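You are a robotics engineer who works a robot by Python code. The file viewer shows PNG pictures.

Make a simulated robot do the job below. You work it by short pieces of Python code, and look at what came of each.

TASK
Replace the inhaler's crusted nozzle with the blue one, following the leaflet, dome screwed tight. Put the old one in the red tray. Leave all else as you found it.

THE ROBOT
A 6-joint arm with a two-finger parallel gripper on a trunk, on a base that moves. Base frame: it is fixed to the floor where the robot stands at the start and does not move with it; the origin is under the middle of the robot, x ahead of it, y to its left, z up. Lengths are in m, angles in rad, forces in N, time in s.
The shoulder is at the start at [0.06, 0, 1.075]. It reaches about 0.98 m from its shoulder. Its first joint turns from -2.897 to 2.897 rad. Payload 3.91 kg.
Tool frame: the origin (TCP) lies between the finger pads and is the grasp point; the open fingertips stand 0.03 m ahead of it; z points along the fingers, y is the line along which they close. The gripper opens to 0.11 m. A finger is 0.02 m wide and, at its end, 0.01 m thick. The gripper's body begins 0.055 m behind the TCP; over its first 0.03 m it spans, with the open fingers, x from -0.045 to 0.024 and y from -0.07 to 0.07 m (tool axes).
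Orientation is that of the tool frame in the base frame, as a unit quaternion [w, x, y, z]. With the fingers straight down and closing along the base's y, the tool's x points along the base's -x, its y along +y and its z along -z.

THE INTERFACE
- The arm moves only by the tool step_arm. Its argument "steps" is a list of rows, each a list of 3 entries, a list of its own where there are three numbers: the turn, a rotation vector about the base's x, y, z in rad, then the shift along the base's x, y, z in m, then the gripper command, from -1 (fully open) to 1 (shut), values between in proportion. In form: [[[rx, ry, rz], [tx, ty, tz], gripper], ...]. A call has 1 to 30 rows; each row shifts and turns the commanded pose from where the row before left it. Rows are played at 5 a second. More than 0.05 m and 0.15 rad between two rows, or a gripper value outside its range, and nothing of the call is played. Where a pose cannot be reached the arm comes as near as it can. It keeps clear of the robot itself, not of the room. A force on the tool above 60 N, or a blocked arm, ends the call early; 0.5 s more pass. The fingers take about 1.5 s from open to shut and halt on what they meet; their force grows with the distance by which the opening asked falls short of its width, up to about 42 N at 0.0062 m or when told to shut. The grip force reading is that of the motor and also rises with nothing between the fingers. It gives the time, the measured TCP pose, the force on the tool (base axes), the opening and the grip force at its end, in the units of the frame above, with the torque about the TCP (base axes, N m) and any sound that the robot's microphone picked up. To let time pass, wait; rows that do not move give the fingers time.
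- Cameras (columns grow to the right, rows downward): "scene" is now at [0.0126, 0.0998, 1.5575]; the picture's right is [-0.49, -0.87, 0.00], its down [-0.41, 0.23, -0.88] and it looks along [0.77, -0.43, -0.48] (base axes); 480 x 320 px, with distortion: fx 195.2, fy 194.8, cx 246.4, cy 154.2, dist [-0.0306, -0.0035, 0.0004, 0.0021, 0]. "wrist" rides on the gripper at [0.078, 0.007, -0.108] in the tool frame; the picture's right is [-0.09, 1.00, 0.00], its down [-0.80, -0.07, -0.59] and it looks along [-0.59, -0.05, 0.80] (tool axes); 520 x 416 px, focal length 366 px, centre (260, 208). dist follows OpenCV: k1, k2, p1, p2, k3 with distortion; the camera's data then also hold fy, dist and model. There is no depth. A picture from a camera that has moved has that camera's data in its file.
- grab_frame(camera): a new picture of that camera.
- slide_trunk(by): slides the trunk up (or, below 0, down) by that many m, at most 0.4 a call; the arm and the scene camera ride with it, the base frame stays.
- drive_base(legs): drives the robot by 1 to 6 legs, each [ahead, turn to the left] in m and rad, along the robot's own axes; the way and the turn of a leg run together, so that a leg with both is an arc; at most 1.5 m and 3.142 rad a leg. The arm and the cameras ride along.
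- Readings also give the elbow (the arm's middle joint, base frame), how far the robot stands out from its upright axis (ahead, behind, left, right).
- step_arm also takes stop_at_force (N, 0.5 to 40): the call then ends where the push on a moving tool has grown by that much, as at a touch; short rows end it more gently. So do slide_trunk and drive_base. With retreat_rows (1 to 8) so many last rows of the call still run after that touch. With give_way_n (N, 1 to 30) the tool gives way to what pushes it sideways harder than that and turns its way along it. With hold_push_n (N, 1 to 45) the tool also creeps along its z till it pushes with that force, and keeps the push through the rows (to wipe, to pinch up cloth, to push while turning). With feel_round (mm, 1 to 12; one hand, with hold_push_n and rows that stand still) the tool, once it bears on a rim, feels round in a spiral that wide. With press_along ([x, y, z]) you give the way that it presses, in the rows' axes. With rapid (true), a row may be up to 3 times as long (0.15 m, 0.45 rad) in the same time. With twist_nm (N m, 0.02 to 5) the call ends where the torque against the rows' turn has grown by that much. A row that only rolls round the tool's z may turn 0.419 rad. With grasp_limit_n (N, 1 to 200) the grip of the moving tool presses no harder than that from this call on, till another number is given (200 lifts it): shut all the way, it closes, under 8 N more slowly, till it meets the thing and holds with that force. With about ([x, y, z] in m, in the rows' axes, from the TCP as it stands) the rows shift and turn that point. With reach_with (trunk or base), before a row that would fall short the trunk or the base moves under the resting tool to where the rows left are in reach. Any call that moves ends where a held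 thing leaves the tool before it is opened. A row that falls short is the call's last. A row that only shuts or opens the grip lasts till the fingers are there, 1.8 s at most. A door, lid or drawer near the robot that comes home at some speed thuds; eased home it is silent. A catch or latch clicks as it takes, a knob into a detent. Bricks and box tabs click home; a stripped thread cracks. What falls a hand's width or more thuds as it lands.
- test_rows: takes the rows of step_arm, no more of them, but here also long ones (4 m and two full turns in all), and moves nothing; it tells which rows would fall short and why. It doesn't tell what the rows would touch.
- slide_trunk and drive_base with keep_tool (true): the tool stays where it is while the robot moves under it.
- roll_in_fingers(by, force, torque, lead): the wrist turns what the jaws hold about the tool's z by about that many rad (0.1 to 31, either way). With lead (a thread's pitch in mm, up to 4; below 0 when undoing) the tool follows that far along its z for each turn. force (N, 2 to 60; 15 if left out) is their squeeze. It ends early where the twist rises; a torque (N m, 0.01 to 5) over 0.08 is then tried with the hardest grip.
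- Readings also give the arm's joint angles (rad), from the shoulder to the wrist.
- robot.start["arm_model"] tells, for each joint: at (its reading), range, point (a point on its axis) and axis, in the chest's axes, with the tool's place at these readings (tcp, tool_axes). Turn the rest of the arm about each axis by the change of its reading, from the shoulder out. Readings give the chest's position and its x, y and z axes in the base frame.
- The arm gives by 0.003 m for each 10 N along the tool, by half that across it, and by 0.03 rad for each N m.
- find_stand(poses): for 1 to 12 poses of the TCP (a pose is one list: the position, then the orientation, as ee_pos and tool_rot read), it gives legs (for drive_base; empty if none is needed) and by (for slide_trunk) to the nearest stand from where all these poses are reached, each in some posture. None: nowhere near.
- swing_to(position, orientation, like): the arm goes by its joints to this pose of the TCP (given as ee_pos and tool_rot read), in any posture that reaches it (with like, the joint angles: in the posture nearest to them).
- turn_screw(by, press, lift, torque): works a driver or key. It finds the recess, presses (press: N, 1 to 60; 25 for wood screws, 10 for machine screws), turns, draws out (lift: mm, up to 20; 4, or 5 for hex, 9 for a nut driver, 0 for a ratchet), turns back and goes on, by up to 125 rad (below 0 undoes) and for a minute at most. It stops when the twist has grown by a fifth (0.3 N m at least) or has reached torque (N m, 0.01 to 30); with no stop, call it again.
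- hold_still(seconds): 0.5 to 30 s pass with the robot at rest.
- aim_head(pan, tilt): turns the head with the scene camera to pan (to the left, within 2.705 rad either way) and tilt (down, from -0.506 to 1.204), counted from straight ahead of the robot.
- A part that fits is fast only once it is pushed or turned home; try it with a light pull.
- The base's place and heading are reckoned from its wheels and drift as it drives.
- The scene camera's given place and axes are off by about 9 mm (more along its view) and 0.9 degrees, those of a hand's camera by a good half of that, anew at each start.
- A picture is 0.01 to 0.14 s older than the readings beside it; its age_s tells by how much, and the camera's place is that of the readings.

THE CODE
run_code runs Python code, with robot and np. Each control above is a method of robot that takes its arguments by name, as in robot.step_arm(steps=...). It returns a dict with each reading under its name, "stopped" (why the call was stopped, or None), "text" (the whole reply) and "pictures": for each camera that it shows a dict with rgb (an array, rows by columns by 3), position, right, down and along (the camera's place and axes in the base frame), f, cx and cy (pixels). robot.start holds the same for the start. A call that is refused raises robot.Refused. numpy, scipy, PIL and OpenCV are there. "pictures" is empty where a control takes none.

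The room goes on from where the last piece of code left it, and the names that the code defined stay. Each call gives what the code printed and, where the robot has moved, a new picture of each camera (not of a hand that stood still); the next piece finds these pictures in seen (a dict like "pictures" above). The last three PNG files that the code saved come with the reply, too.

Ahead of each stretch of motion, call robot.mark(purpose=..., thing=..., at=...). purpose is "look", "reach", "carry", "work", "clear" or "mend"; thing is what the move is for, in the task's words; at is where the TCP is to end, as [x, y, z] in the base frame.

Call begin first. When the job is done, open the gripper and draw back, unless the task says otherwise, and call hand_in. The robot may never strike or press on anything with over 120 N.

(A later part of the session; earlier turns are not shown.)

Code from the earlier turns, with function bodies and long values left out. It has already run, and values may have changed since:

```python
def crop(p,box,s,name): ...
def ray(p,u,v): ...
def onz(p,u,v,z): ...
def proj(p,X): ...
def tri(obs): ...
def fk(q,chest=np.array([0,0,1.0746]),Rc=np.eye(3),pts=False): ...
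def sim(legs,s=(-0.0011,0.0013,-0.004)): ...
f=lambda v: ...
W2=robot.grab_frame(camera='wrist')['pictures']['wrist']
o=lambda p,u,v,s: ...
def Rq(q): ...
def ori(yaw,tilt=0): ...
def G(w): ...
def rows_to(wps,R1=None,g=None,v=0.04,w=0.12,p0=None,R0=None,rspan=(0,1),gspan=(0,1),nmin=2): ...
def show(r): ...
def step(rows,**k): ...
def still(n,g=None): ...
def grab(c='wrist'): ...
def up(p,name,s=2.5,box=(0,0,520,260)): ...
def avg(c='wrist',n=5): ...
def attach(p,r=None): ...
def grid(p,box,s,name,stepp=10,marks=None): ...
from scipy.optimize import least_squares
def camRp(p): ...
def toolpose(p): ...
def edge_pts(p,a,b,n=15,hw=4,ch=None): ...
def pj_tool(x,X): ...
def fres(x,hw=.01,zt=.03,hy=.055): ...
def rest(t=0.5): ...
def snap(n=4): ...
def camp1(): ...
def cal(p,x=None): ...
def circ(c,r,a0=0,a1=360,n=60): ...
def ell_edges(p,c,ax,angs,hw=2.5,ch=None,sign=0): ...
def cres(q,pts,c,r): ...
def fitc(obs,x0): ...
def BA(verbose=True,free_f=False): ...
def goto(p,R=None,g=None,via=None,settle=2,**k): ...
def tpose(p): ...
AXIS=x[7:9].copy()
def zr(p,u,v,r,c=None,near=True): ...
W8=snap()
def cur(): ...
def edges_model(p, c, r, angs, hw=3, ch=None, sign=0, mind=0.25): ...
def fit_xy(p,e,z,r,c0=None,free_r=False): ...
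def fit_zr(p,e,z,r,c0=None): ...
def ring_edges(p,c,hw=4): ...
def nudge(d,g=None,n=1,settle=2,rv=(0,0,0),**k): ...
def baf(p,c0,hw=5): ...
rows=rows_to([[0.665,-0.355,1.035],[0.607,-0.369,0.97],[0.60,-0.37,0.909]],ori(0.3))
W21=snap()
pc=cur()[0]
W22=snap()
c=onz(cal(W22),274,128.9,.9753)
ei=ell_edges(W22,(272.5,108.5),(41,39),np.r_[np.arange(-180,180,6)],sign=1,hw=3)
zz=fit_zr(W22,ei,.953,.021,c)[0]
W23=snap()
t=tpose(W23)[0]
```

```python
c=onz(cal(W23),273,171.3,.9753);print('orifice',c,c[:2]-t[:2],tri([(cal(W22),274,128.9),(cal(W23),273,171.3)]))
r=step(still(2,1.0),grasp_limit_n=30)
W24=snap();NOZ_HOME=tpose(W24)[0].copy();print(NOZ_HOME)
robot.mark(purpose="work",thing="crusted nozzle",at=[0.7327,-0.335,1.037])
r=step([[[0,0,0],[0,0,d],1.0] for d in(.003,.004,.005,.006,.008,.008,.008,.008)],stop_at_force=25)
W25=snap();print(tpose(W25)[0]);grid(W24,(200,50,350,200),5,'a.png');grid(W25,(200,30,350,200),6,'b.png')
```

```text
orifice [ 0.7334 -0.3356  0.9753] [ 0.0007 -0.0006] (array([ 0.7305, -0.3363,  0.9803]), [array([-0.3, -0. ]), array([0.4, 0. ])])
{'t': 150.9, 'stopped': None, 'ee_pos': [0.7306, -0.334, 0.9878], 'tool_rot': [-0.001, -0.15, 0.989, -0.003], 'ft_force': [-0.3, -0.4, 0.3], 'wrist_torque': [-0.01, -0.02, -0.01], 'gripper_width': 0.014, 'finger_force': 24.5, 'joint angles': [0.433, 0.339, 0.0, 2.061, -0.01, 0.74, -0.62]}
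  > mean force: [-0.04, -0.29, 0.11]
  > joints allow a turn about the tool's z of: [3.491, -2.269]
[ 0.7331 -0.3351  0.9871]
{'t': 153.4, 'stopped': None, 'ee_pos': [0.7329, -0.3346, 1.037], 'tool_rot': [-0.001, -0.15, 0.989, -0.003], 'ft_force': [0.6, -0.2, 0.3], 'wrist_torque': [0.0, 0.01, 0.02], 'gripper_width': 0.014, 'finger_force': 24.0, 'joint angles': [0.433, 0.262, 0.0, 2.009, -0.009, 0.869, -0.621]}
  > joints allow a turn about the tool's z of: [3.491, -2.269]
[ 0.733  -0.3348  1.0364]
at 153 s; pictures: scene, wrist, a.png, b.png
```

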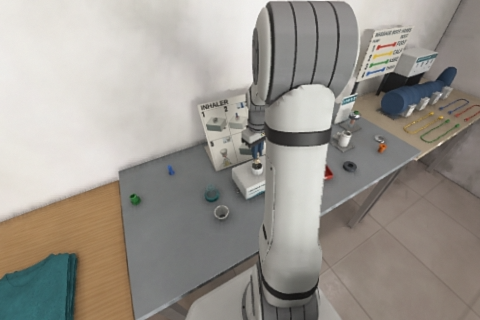

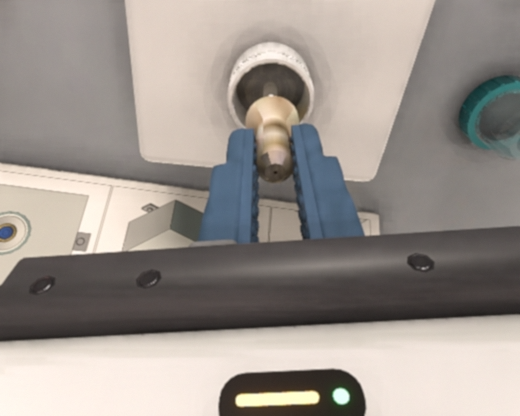

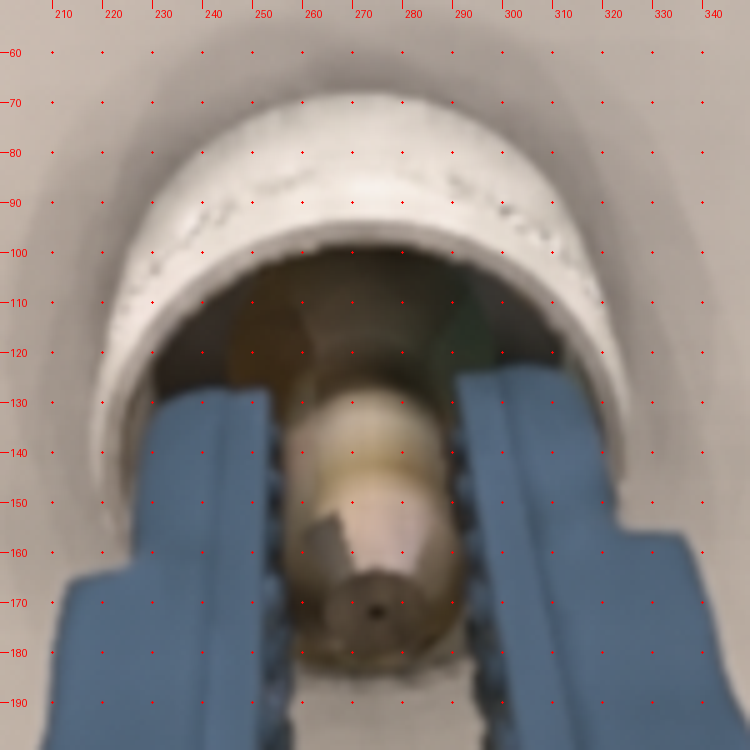

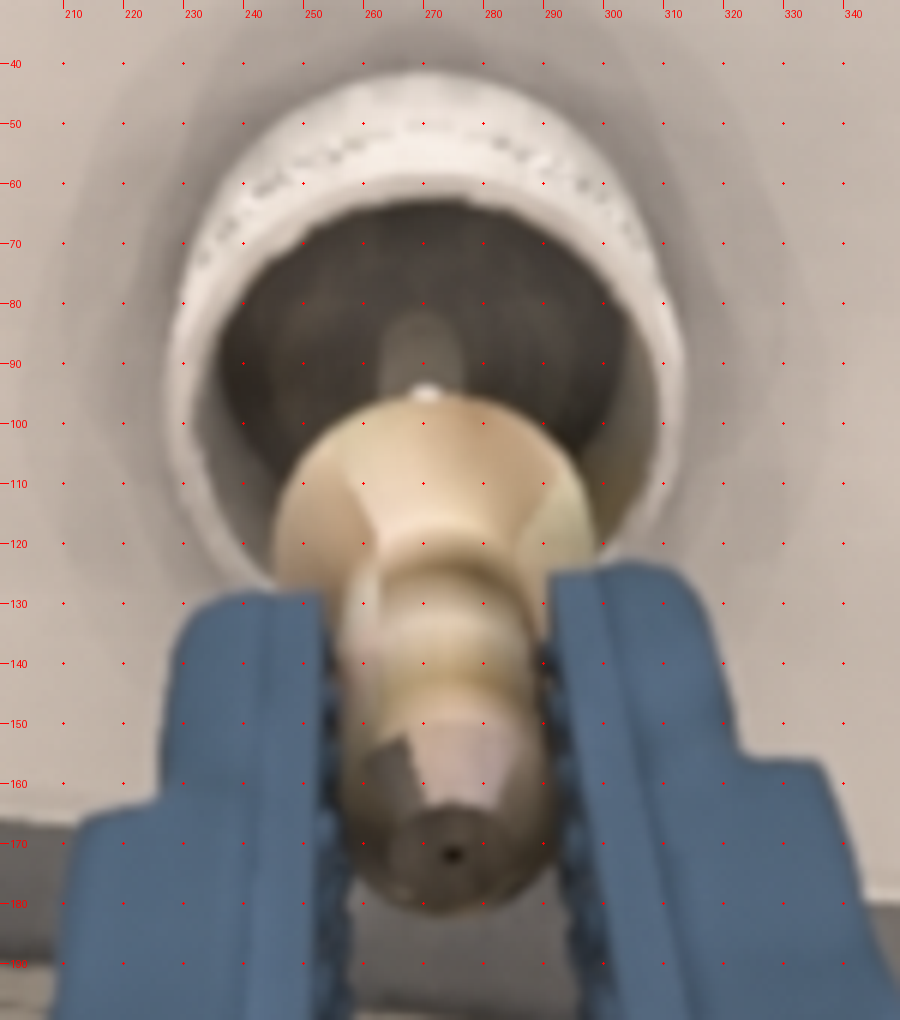

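```python
print('spigot tip',zr(W25,270.5,95,0),'spigot foot',zr(W25,270,81,.004))
print('base',fit_zr(W25,np.array([[245,121],[298.3,118.5],[271,95],[253,102.5],[290,101.5]]),.975,.013,onz(cal(W25),275,171.8,tpose(W25)[0][2]-.0118)))
grid(W8,(0,120,170,270),5,'a.png');grid(W2,(185,110,325,225),6,'b.png')
for z in(.86,.868):
    print([onz(cal(W2),u,v,z)[:2] for u,v in[(215,133),(308,152),(291,209),(203,194)]])
    print([onz(cal(W8),u,v,z)[:2] for u,v in[(74,143),(9,210),(80,253),(149,200)]])
```

```text
spigot tip 0.9435529771469613 spigot foot 0.9315486576532305
base (array([0.9765, 0.013 ]), np.float64(0.5762627882329444))
[array([ 0.627 , -0.6472]), array([ 0.6514, -0.526 ]), array([ 0.7454, -0.5415]), array([ 0.7215, -0.669 ])]
[array([ 0.6455, -0.5301]), array([ 0.6223, -0.6581]), array([ 0.7121, -0.6709]), array([ 0.7382, -0.5442])]
[array([ 0.6233, -0.6462]), array([ 0.6472, -0.5273]), array([ 0.7395, -0.5425]), array([ 0.716 , -0.6676])]
[array([ 0.6464, -0.5241]), array([ 0.6238, -0.6491]), array([ 0.7114, -0.6616]), array([ 0.7369, -0.538 ])]
at 153 s; pictures: a.png, b.png
```

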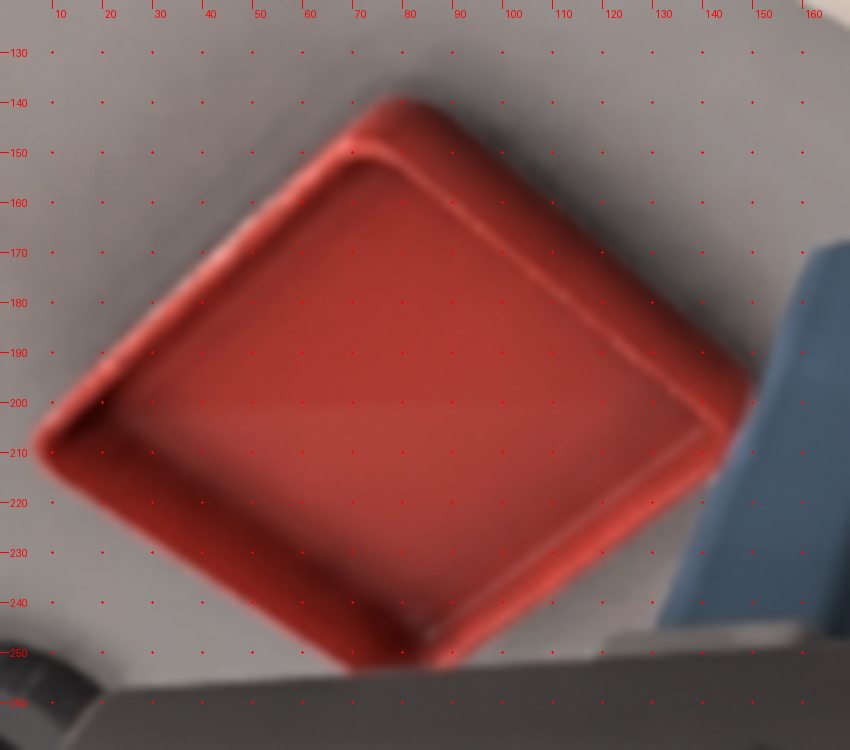

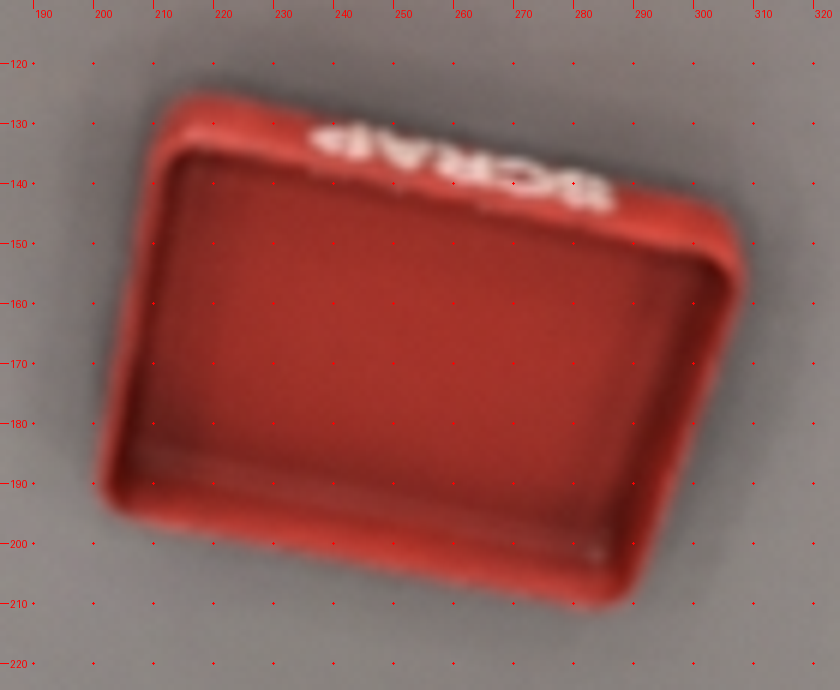

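```python
robot.mark(purpose="carry",thing="crusted nozzle",at=[0.681,-0.595,0.911])
r=goto([0.681,-0.595,0.925],ori(0.1),via=[[0.71,-0.46,1.035],[0.683,-0.585,0.98]],settle=0)
r=step([[[0,0,0],[0,0,-.003],1.0]]*9,stop_at_force=2.0)
W26=snap();print(tpose(W26)[0])
```

```text
{'t': 156.5, 'stopped': None, 'ee_pos': [0.6805, -0.5965, 0.9254], 'tool_rot': [0.002, -0.051, 0.999, 0.003], 'ft_force': [-0.2, 0.7, 0.1], 'wrist_torque': [-0.02, 0.03, 0.01], 'gripper_width': 0.014, 'finger_force': 24.2, 'joint angles': [0.937, 0.639, 0.0, 1.745, 0.007, 0.759, -0.937]}
  > joints allow a turn about the tool's z of: [3.84, -2.094]
{'t': 158.3, 'stopped': "stopped in row 7: the force on the tool changed by as much as was asked; the commanded pose now lies on the row's line, as far along as the tool got", 'ee_pos': [0.681, -0.5953, 0.9118], 'tool_rot': [0.002, -0.051, 0.999, 0.003], 'ft_force': [0.3, 0.3, 0.6], 'wrist_torque': [-0.01, -0.01, 0.0], 'gripper_width': 0.014, 'finger_force': 24.3, 'joint angles': [0.939, 0.661, 0.0, 1.749, 0.009, 0.733, -0.939]}
  > joints allow a turn about the tool's z of: [3.84, -2.094]
  > stopped in row 7: the force on the tool changed by as much as was asked; the commanded pose now lies on the row's line, as far along as the tool got
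[ 0.6804 -0.5948  0.9103]
at 158 s; pictures: scene, wrist
```

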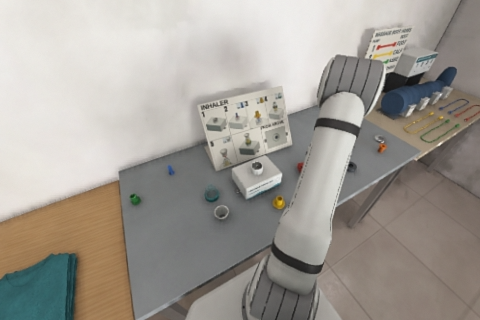

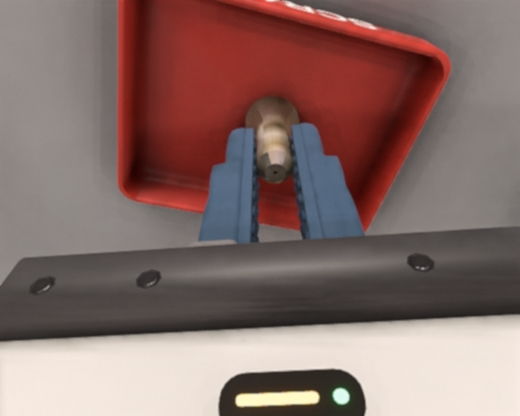

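```python
robot.mark(purpose="clear",thing="crusted nozzle",at=[0.681,-0.595,0.96])
r=step(still(1,G(0.036)))
robot.mark(purpose="reach",thing="blue nozzle",at=[0.936,0.0,0.908])
pc=cur()[0]
rows=rows_to([pc+[0,0,.04],[0.695,-0.53,1.02],[0.76,-0.3,1.05],[0.86,-0.07,1.02],[0.934,-0.002,0.95]],ori(0.3),G(0.04),v=0.048)+still(2,G(0.04))
print(len(rows),robot.test_rows(steps=rows)['text'])
r=step(rows)
W27=snap();print(tpose(W27)[0]);grid(W27,(200,30,350,200),6,'a.png')
```

```text
{'t': 159.1, 'stopped': None, 'ee_pos': [0.6799, -0.5952, 0.9106], 'tool_rot': [0.002, -0.051, 0.999, 0.003], 'ft_force': [0.3, 0.9, -0.5], 'wrist_torque': [-0.02, -0.02, 0.0], 'gripper_width': 0.0356, 'finger_force': 0.1, 'joint angles': [0.939, 0.66, 0.0, 1.752, 0.009, 0.731, -0.939]}
  > mean force: [0.34, 0.01, 0.26]
  > joints allow a turn about the tool's z of: [3.84, -2.094]
24 every row is in reach
{'t': 164.1, 'stopped': None, 'ee_pos': [0.9343, -0.0018, 0.9533], 'tool_rot': [0.001, -0.149, 0.989, 0.001], 'ft_force': [-0.2, 0.4, -0.1], 'wrist_torque': [-0.01, 0.02, 0.02], 'gripper_width': 0.0388, 'finger_force': 0.1, 'joint angles': [-0.185, 0.82, 0.0, 1.306, 0.002, 1.014, -0.005]}
  > mean force: [0.51, -0.04, -0.67]
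  > joints allow a turn about the tool's z of: [2.967, -2.967]
[ 0.9334 -0.0017  0.9517]
at 164 s; pictures: scene, wrist, a.png
```

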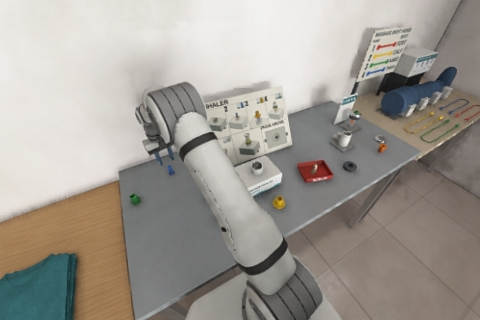

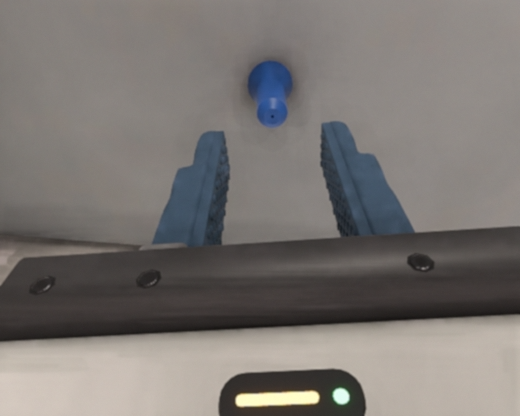

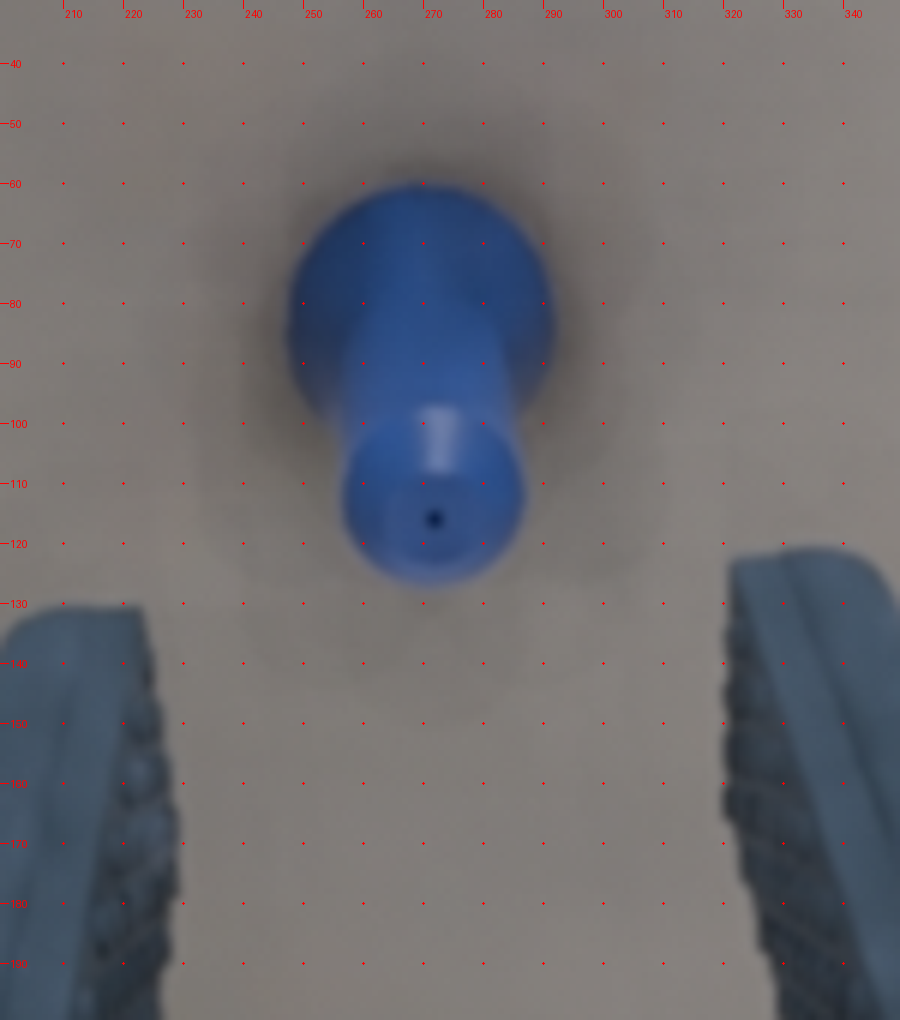

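```python
BLUE=[-1,0,1]
eb=ell_edges(W27,(269.7,82.5),(22.3,22.5),np.arange(-215,35,8),ch=BLUE,sign=-1)
t=tpose(W27)[0];cb,sd=fit_xy(W27,eb,.8485,.013,t,free_r=True);print(cb,sd,'top z',zr(W27,272,116,0,cb[:2]),onz(cal(W27),272,116,.8965))
cb=0.5*(cb[:2]+onz(cal(W27),272,116,.8965)[:2])
r=goto([cb[0],cb[1],0.9075],ori(0.3),G(0.03),v=0.015)
W28=snap();t=tpose(W28)[0];print(t);grid(W28,(220,70,330,200),7,'a.png')
```

```text
[ 0.9304 -0.002   0.013 ] 0.217878571729719 top z 0.8952944413243269 [ 0.93   -0.0022  0.8965]
{'t': 165.9, 'stopped': None, 'ee_pos': [0.9312, -0.0026, 0.9084], 'tool_rot': [0.001, -0.149, 0.989, 0.001], 'ft_force': [-0.2, 0.3, -0.3], 'wrist_torque': [0.03, 0.01, -0.01], 'gripper_width': 0.0305, 'finger_force': 0.0, 'joint angles': [-0.185, 0.871, 0.0, 1.339, 0.002, 0.932, -0.007]}
  > mean force: [-0.23, 0.16, -0.06]
  > joints allow a turn about the tool's z of: [2.967, -2.967]
[ 0.9318 -0.0024  0.9074]
at 166 s; pictures: scene, wrist, a.png
```

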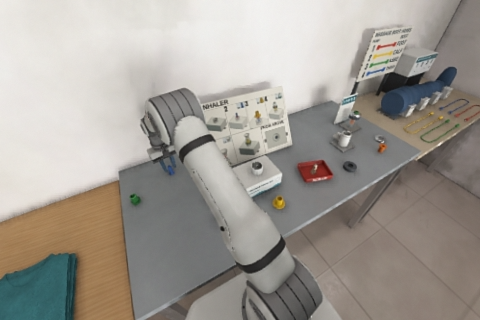

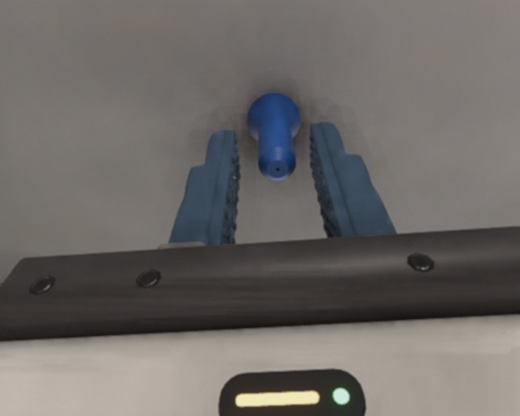

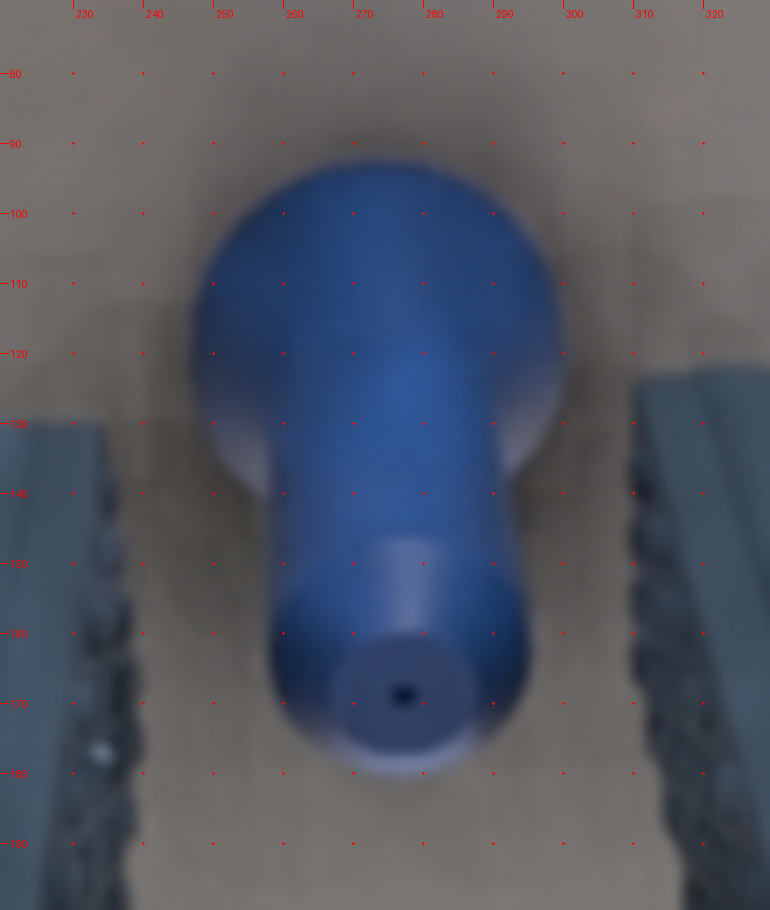

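```python
r=step(still(2,1.0),grasp_limit_n=30)
W29=snap();print(tpose(W29)[0]);grid(W29,(220,70,330,200),6,'a.png')
robot.mark(purpose="carry",thing="blue nozzle",at=[0.7327,-0.3352,0.987])
pc=cur()[0]
r=goto([0.7333,-0.335,1.022],ori(0.3),via=[pc+[0,0,.035],[0.87,-0.07,1.02],[0.775,-0.25,1.06],[0.738,-0.325,1.045]],v=0.045)
W30=snap();print(tpose(W30)[0]);grid(W30,(210,30,340,200),6,'b.png')
```

```text
{'t': 167.4, 'stopped': None, 'ee_pos': [0.9308, -0.0029, 0.9085], 'tool_rot': [0.0, -0.149, 0.989, 0.001], 'ft_force': [0.4, -0.9, 0.3], 'wrist_torque': [0.01, 0.01, -0.01], 'gripper_width': 0.0139, 'finger_force': 23.9, 'joint angles': [-0.185, 0.871, 0.0, 1.339, 0.002, 0.932, -0.007]}
  > mean force: [-0.15, -0.07, -0.17]
  > joints allow a turn about the tool's z of: [2.967, -2.967]
[ 0.9314 -0.0027  0.9075]
{'t': 170.8, 'stopped': None, 'ee_pos': [0.7318, -0.3361, 1.0218], 'tool_rot': [-0.001, -0.153, 0.988, 0.001], 'ft_force': [-1.1, -0.1, 0.5], 'wrist_torque': [0.02, -0.01, -0.01], 'gripper_width': 0.0139, 'finger_force': 24.2, 'joint angles': [0.44, 0.284, 0.0, 2.021, 0.002, 0.838, -0.641]}
  > mean force: [0.41, -0.22, -0.91]
  > joints allow a turn about the tool's z of: [3.665, -2.269]
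[ 0.7312 -0.3357  1.0231]
at 171 s; pictures: scene, wrist, a.png, b.png
```

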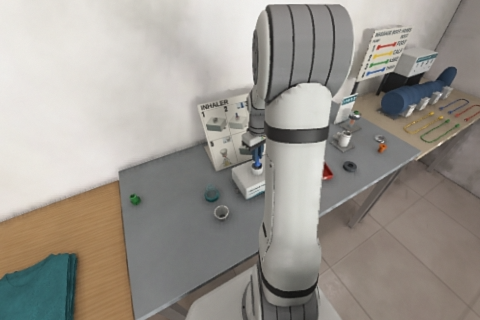

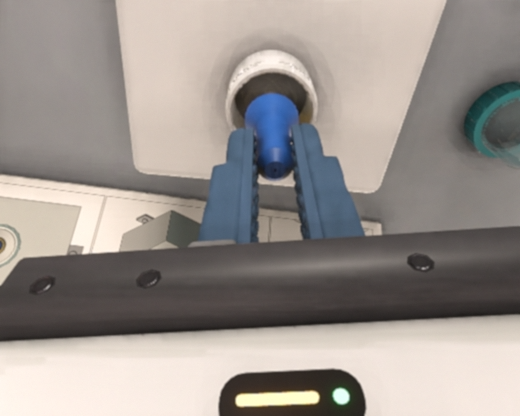

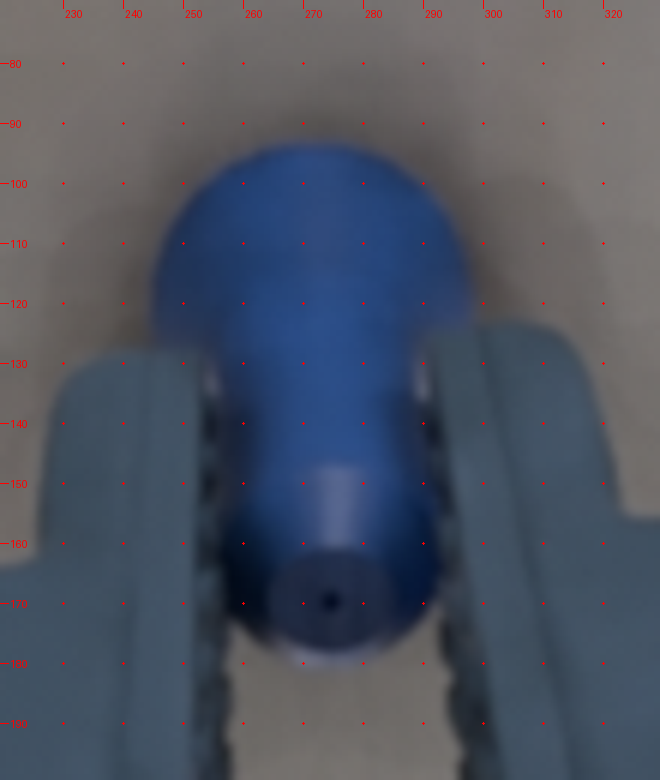

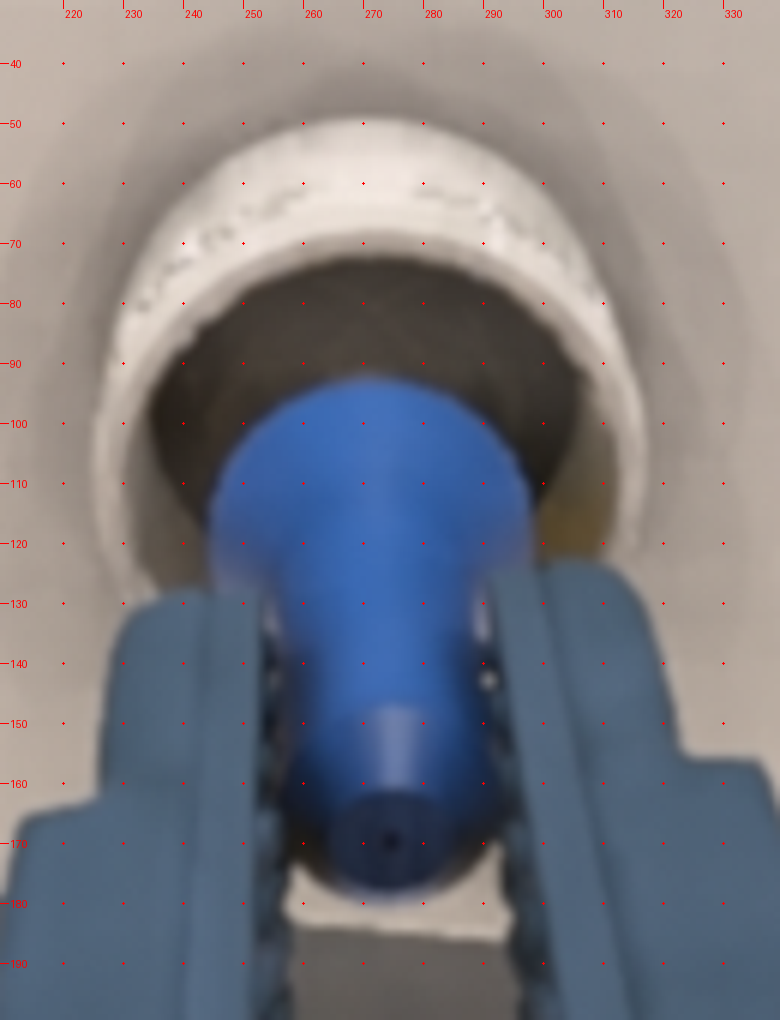

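```python
def cupc(p,angs=np.arange(-175,-4,6),c0=None):
    c=AXIS if c0 is None else c0
    for hw in(5,3):
        e=edges_model(p,[*c[:2],.9526],.0204,angs,hw,None,1);c,sd=fit_xy(p,e,.9526,.0204,c)
    return c[:2],sd,e
t=tpose(W30)[0];cc,sd,e=cupc(W30)
eb=ell_edges(W30,(271.3,119),(27,26.5),np.arange(-175,-4,8),ch=BLUE,sign=-1)
cb,sd2=fit_xy(W30,eb,t[2]-.0593,.013,t);print(cc,sd,cb,sd2,'top',onz(cal(W30),274.6,169.7,t[2]-.0118))
print('check old',cupc(W24,np.arange(-150,-30,6))[:2],onz(cal(W24),275,171.8,.9753),cupc(W25)[:2])
d=cc-cb[:2];print(d)
r=goto(t+[d[0],d[1],1.001-t[2]],ori(0.3),v=0.01,stop_at_force=4)
W31=snap();t=tpose(W31)[0];cc,sd,e=cupc(W31,np.arange(-160,-20,6))
eb=ell_edges(W31,(271.3,119),(27,26.5),np.arange(-175,-4,8),ch=BLUE,sign=-1);cb,sd2=fit_xy(W31,eb,t[2]-.0593,.013,t);print(t,cc,cb,cc-cb[:2])
grid(W31,(210,30,340,200),6,'a.png',marks=[e,eb])
```

```text
[ 0.7319 -0.3351] 0.5718777786396876 [ 0.731  -0.3357  0.013 ] 0.1770959176191548 top [ 0.7313 -0.3358  1.0113]
check old (array([ 0.7324, -0.3343]), np.float64(1.3582592840459509)) [ 0.7341 -0.3349  0.9753] (array([ 0.7332, -0.3352]), np.float64(0.42296764611935395))
[0.001  0.0006]
{'t': 172.2, 'stopped': "stopped in row 3: the force on the tool changed by as much as was asked; the commanded pose now lies on the row's line, as far along as the tool got", 'ee_pos': [0.733, -0.3342, 1.0095], 'tool_rot': [-0.002, -0.149, 0.989, 0.001], 'ft_force': [-0.2, -0.8, -0.2], 'wrist_torque': [-0.04, 0.04, 0.04], 'gripper_width': 0.0139, 'finger_force': 24.5, 'joint angles': [0.435, 0.305, 0.0, 2.033, 0.0, 0.806, -0.625]}
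  > joints allow a turn about the tool's z of: [3.491, -2.269]
  > stopped in row 3: the force on the tool changed by as much as was asked; the commanded pose now lies on the row's line, as far along as the tool got
[ 0.7342 -0.3353  1.009 ] [ 0.733  -0.3362] [ 0.7339 -0.3354  0.013 ] [-0.0009 -0.0008]
at 172 s; pictures: scene, wrist, a.png
```

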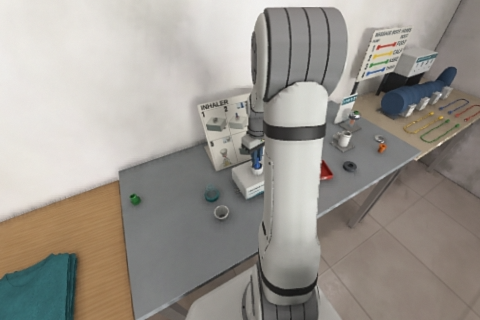

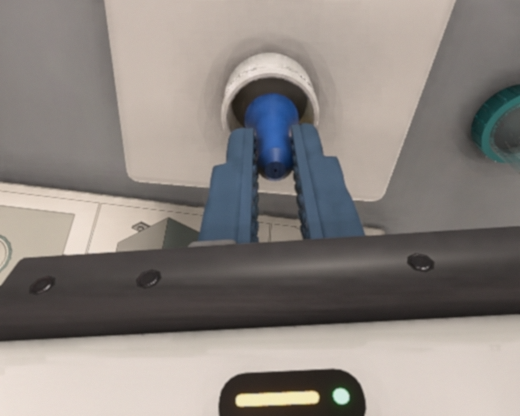

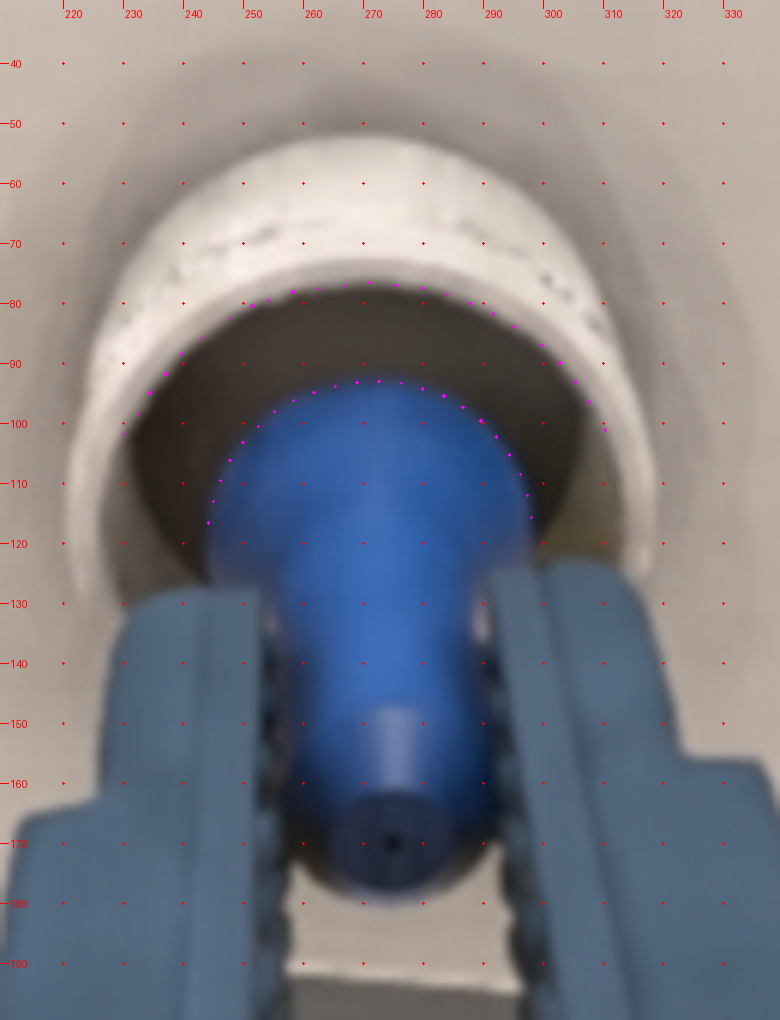

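```python
def cupc2(p,c0=None,a_in=np.arange(-150,-29,5),a_ft=np.arange(-150,-29,5)):
    c=AXIS.copy() if c0 is None else np.array(c0[:2]);q=cal(p)
    for hw in(5,2.5,2):
        e1=edges_model(p,[*c,.9526],.0204,a_in,hw,None,1,mind=1.0) if len(a_in) else np.zeros((0,2));e2=edges_model(p,[*c,.9237],.0238,a_ft,hw,None,-1)
        s=least_squares(lambda x:np.r_[cres(q,e1,np.r_[x,.9526],.0204),cres(q,e2,np.r_[x,.9237],.0238)],c,loss='cauchy',f_scale=.4,x_scale=.001);c=s.x
    return c,np.median(np.abs(s.fun)),np.vstack([e1,e2])
eo=ell_edges(W25,(271.6,121),(26.8,26),np.arange(-175,-4,8),sign=-1)
for n_,p in(('22',W22),('24',W24),('25',W25),('30',W30),('31',W31)):
    t=tpose(p)[0];cc,sd,e=cupc2(p)
    ee=eo if n_ in('24','25') else eb
    cb,_=fit_xy(p,ee,t[2]-.0595,.013,t);print(n_,t,cc,round(sd,2),'cup-base',cc-cb[:2])
grid(W25,(245,65,300,110),16,'a.png')
```

```text
22 [ 0.7334 -0.3363  1.0228] [ 0.7328 -0.3353] 0.14 cup-base [-0.0006  0.0009]
24 [ 0.7331 -0.3351  0.9871] [ 0.7339 -0.3356] 0.12 cup-base [-0.0001 -0.0004]
25 [ 0.733  -0.3348  1.0364] [ 0.7332 -0.3354] 0.11 cup-base [-0.0008 -0.0004]
30 [ 0.7312 -0.3357  1.0231] [ 0.7319 -0.335 ] 0.09 cup-base [0.0008 0.0007]
31 [ 0.7342 -0.3353  1.009 ] [ 0.7331 -0.3363] 0.09 cup-base [-0.0009 -0.0009]
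at 172 s; pictures: a.png
```

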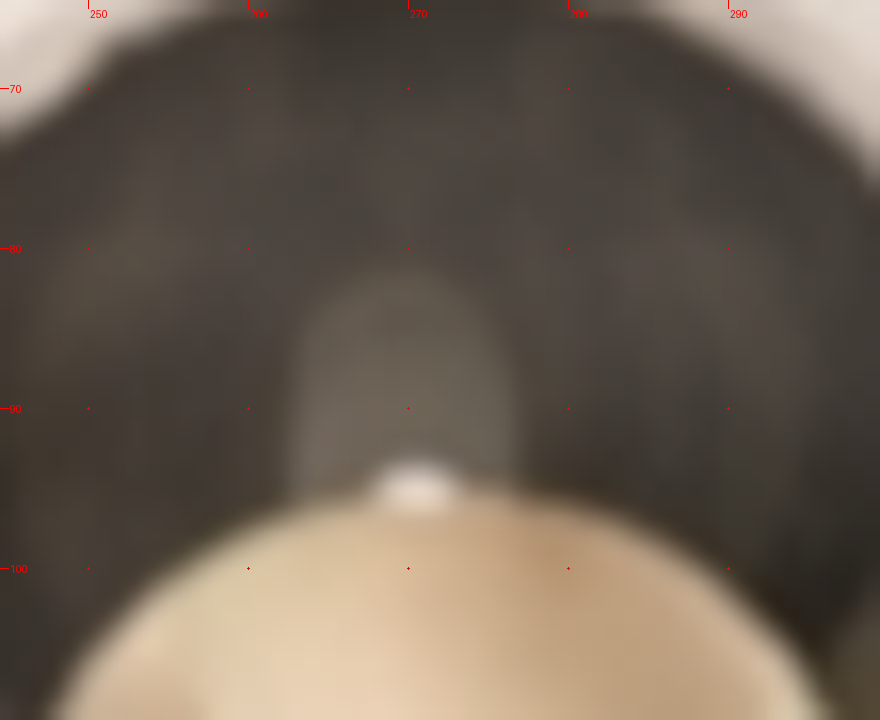

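```python
def noff(p):
    t=tpose(p)[0];cc,sd,e=cupc2(p)
    eb=ell_edges(p,(271.3,119),(27,26.5),np.arange(-175,-4,8),ch=BLUE,sign=-1,hw=3.5);cb,_=fit_xy(p,eb,t[2]-.0595,.013,t)
    print('tcp',t,'cup',cc,round(sd,2),'cup-base',cc-cb[:2]);return cc-cb[:2]
robot.mark(purpose="work",thing="blue nozzle",at=[0.733,-0.3355,0.987])
r=nudge([-0.0008,-0.0006,0.0003])
W32=snap();d=noff(W32)
if np.linalg.norm(d-[-.0001,-.0002])<0.0006:
    r=step([[[0,0,0],[0,0,-.002],1.0]]*2+[[[0,0,0],[0,0,-.003],1.0]]*8,stop_at_force=5)
    W33=snap();noff(W33);grid(W33,(210,30,340,200),6,'a.png')
```

```text
{'t': 172.9, 'stopped': None, 'ee_pos': [0.733, -0.3356, 1.0095], 'tool_rot': [-0.002, -0.149, 0.989, 0.002], 'ft_force': [0.5, -0.3, -0.4], 'wrist_torque': [-0.01, 0.0, 0.01], 'gripper_width': 0.0139, 'finger_force': 24.5, 'joint angles': [0.438, 0.305, 0.0, 2.033, 0.002, 0.806, -0.63]}
  > mean force: [-0.17, -0.19, 0.0]
  > joints allow a turn about the tool's z of: [3.491, -2.269]
tcp [ 0.7343 -0.3357  1.0089] cup [ 0.7334 -0.3359] 0.14 cup-base [-0.0007 -0.0002]
at 173 s; pictures: scene, wrist
```

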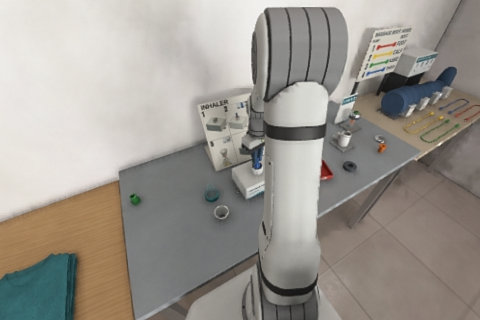

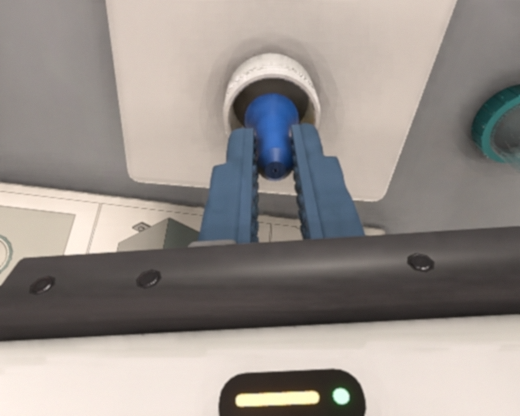

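```python
r=step([[[0,0,0],[-0.0006,0,0],1.0]]+[[[0,0,0],[0,0,-.0015],1.0]]*2+[[[0,0,0],[0,0,-.003],1.0]]*8,stop_at_force=5)
W33=snap();noff(W33);grid(W33,(210,30,340,200),6,'a.png')
```

```text
{'t': 175.8, 'stopped': "stopped in row 11: the force on the tool changed by as much as was asked; the commanded pose now lies on the row's line, as far along as the tool got", 'ee_pos': [0.7331, -0.3349, 0.9863], 'tool_rot': [-0.001, -0.149, 0.989, 0.001], 'ft_force': [1.4, -0.2, 1.3], 'wrist_torque': [0.02, -0.06, -0.01], 'gripper_width': 0.0139, 'finger_force': 23.9, 'joint angles': [0.438, 0.344, 0.0, 2.056, 0.002, 0.744, -0.63]}
  > joints allow a turn about the tool's z of: [3.665, -2.269]
  > stopped in row 11: the force on the tool changed by as much as was asked; the commanded pose now lies on the row's line, as far along as the tool got
tcp [ 0.7332 -0.3351  0.9857] cup [ 0.7331 -0.3352] 0.13 cup-base [-0.0008 -0.0003]
at 176 s; pictures: scene, wrist, a.png
```

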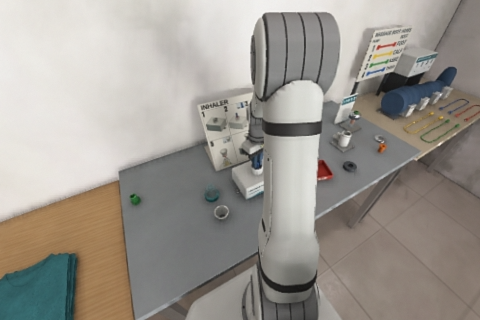

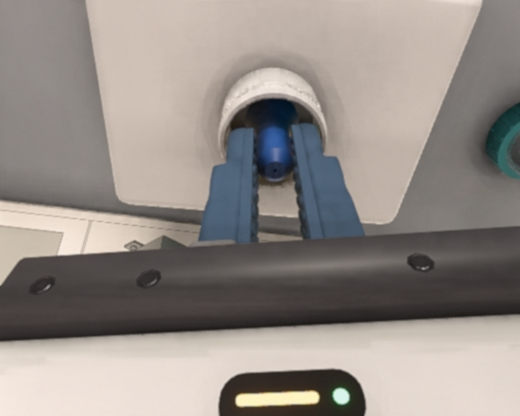

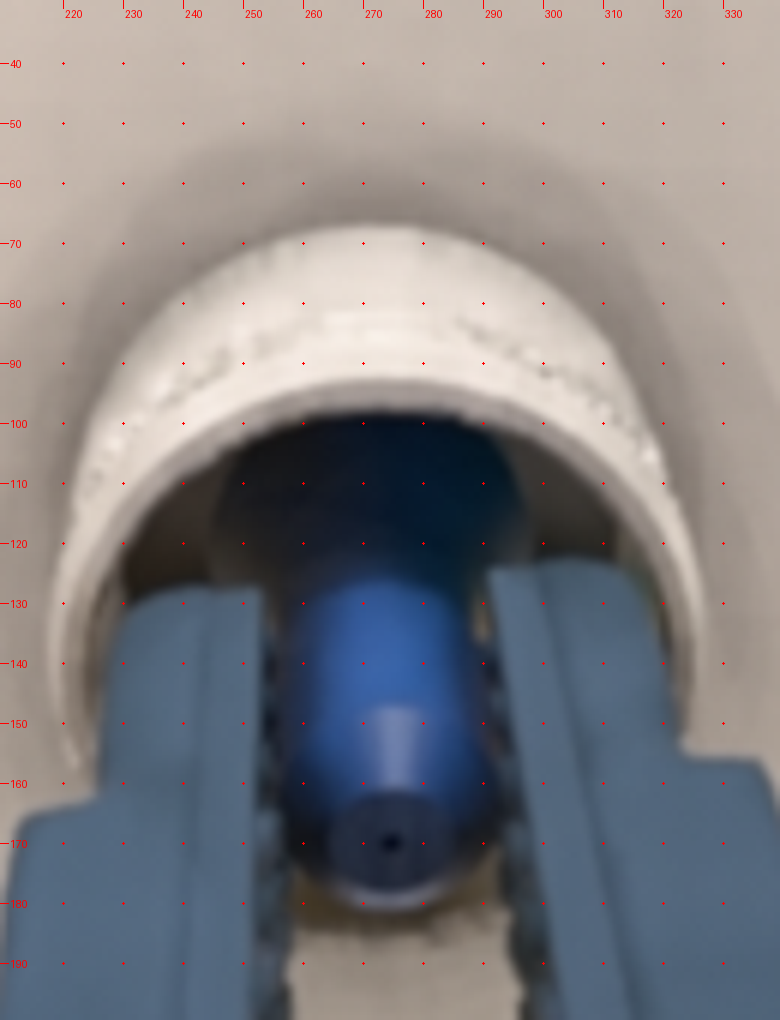

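```python
r=step(still(4),hold_push_n=10)
W34=snap();print(tpose(W34)[0]);grid(W34,(210,50,340,200),5,'a.png')
robot.mark(purpose="clear",thing="blue nozzle",at=[0.733,-0.335,1.022])
r=step(still(1,G(0.032)))
pc=cur()[0]
r=goto([pc[0],pc[1],1.022],ori(0.3),G(0.04),v=0.02,settle=1)
W35=snap();t=tpose(W35)[0];cc,sd,e=cupc2(W35);print(t,cc);grid(W35,(200,30,340,180),6,'b.png',marks=[proj(cal(W35),[[*cc,.9753]])])
```

```text
{'t': 176.8, 'stopped': None, 'ee_pos': [0.7329, -0.3349, 0.9863], 'tool_rot': [0.0, -0.148, 0.989, -0.001], 'ft_force': [0.9, -0.1, 10.5], 'wrist_torque': [-0.01, 0.0, 0.0], 'gripper_width': 0.0139, 'finger_force': 24.4, 'joint angles': [0.438, 0.344, 0.0, 2.058, 0.002, 0.74, -0.63]}
  > mean force: [2.12, -1.01, 8.07]
  > joints allow a turn about the tool's z of: [3.665, -2.269]
[ 0.7336 -0.3354  0.9855]
{'t': 177.8, 'stopped': None, 'ee_pos': [0.7331, -0.3348, 0.9861], 'tool_rot': [-0.002, -0.149, 0.989, 0.001], 'ft_force': [-0.9, -0.7, -0.2], 'wrist_torque': [0.02, 0.02, -0.03], 'gripper_width': 0.0319, 'finger_force': 0.1, 'joint angles': [0.438, 0.344, 0.0, 2.056, 0.002, 0.744, -0.63]}
  > mean force: [-0.14, 0.11, 0.56]
  > joints allow a turn about the tool's z of: [3.491, -2.269]
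{'t': 178.6, 'stopped': None, 'ee_pos': [0.7329, -0.3346, 1.0179], 'tool_rot': [-0.002, -0.149, 0.989, 0.001], 'ft_force': [1.6, -0.3, -0.2], 'wrist_torque': [0.0, -0.03, 0.02], 'gripper_width': 0.0399, 'finger_force': 0.1, 'joint angles': [0.436, 0.29, 0.0, 2.026, 0.002, 0.827, -0.628]}
  > joints allow a turn about the tool's z of: [3.665, -2.269]
[ 0.7336 -0.3345  1.0193] [ 0.7342 -0.3347]
at 179 s; pictures: scene, wrist, a.png, b.png
```

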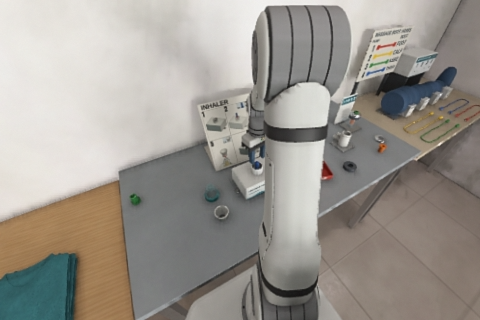

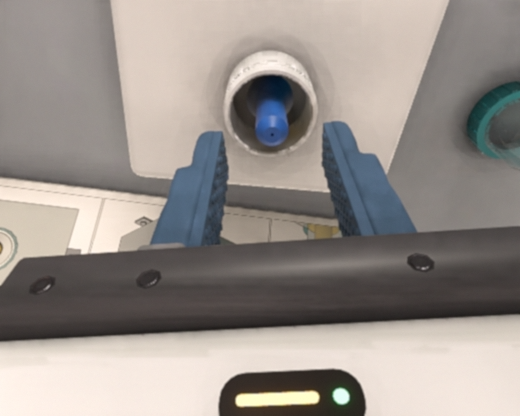

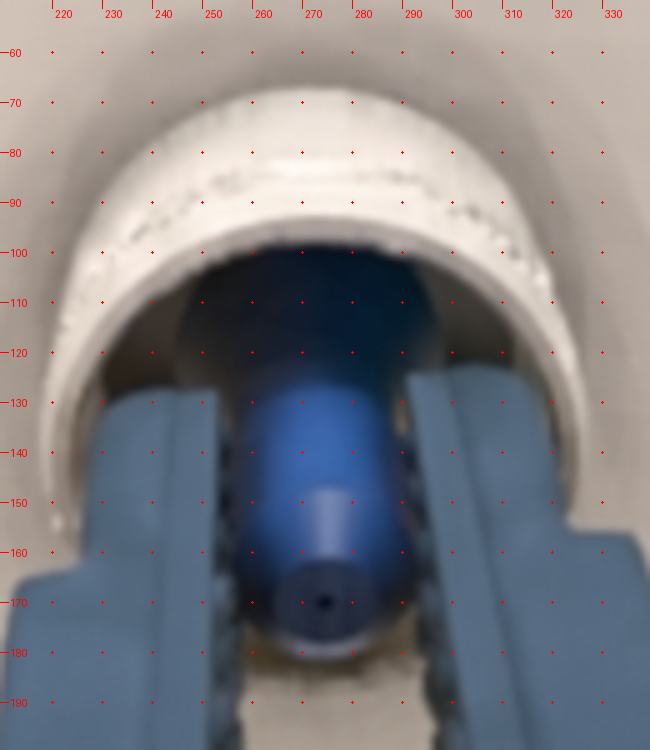

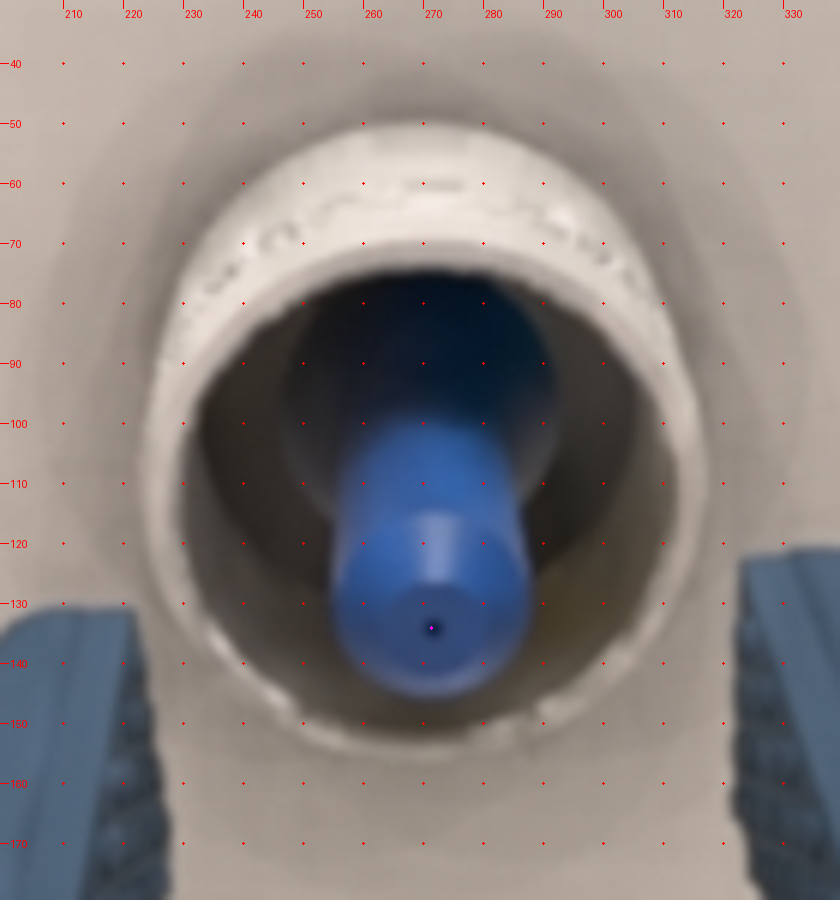

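```python
robot.mark(purpose="reach",thing="baffle",at=[0.599,-0.37,0.896])
r=goto([0.5987,-0.37,0.8958],ori(0.3),G(0.042),via=[[0.68,-0.349,1.025],[0.612,-0.367,0.98],[0.599,-0.37,0.935]],v=0.035)
W36=snap();t=tpose(W36)[0]
def baf2(p,z,c0):
    c=np.array(c0[:2])
    for hw in(6,3):
        e=edges_model(p,[*c[:2],z],.0093,np.r_[np.arange(-180,1,10)],hw,[1,1,-1],1);c,sd=fit_xy(p,e,z,.0093,c)
    return c[:2],sd,e
c,sd,e=baf2(W36,.8884,t);print(t,c,sd,c-t[:2]);grid(W36,(190,50,360,230),5,'a.png',marks=[e])
```

```text
{'t': 181.4, 'stopped': None, 'ee_pos': [0.5969, -0.3699, 0.8958], 'tool_rot': [-0.001, -0.153, 0.988, -0.001], 'ft_force': [0.4, -0.4, 0.2], 'wrist_torque': [-0.05, -0.02, -0.04], 'gripper_width': 0.042, 'finger_force': 0.1, 'joint angles': [0.665, 0.365, 0.0, 2.429, -0.003, 0.347, -0.86]}
  > mean force: [-0.02, 0.22, -0.2]
  > joints allow a turn about the tool's z of: [3.84, -2.094]
[ 0.5974 -0.3703  0.8934] [ 0.5984 -0.3707] 0.13942110488060108 [ 0.001  -0.0004]
at 181 s; pictures: scene, wrist, a.png
```

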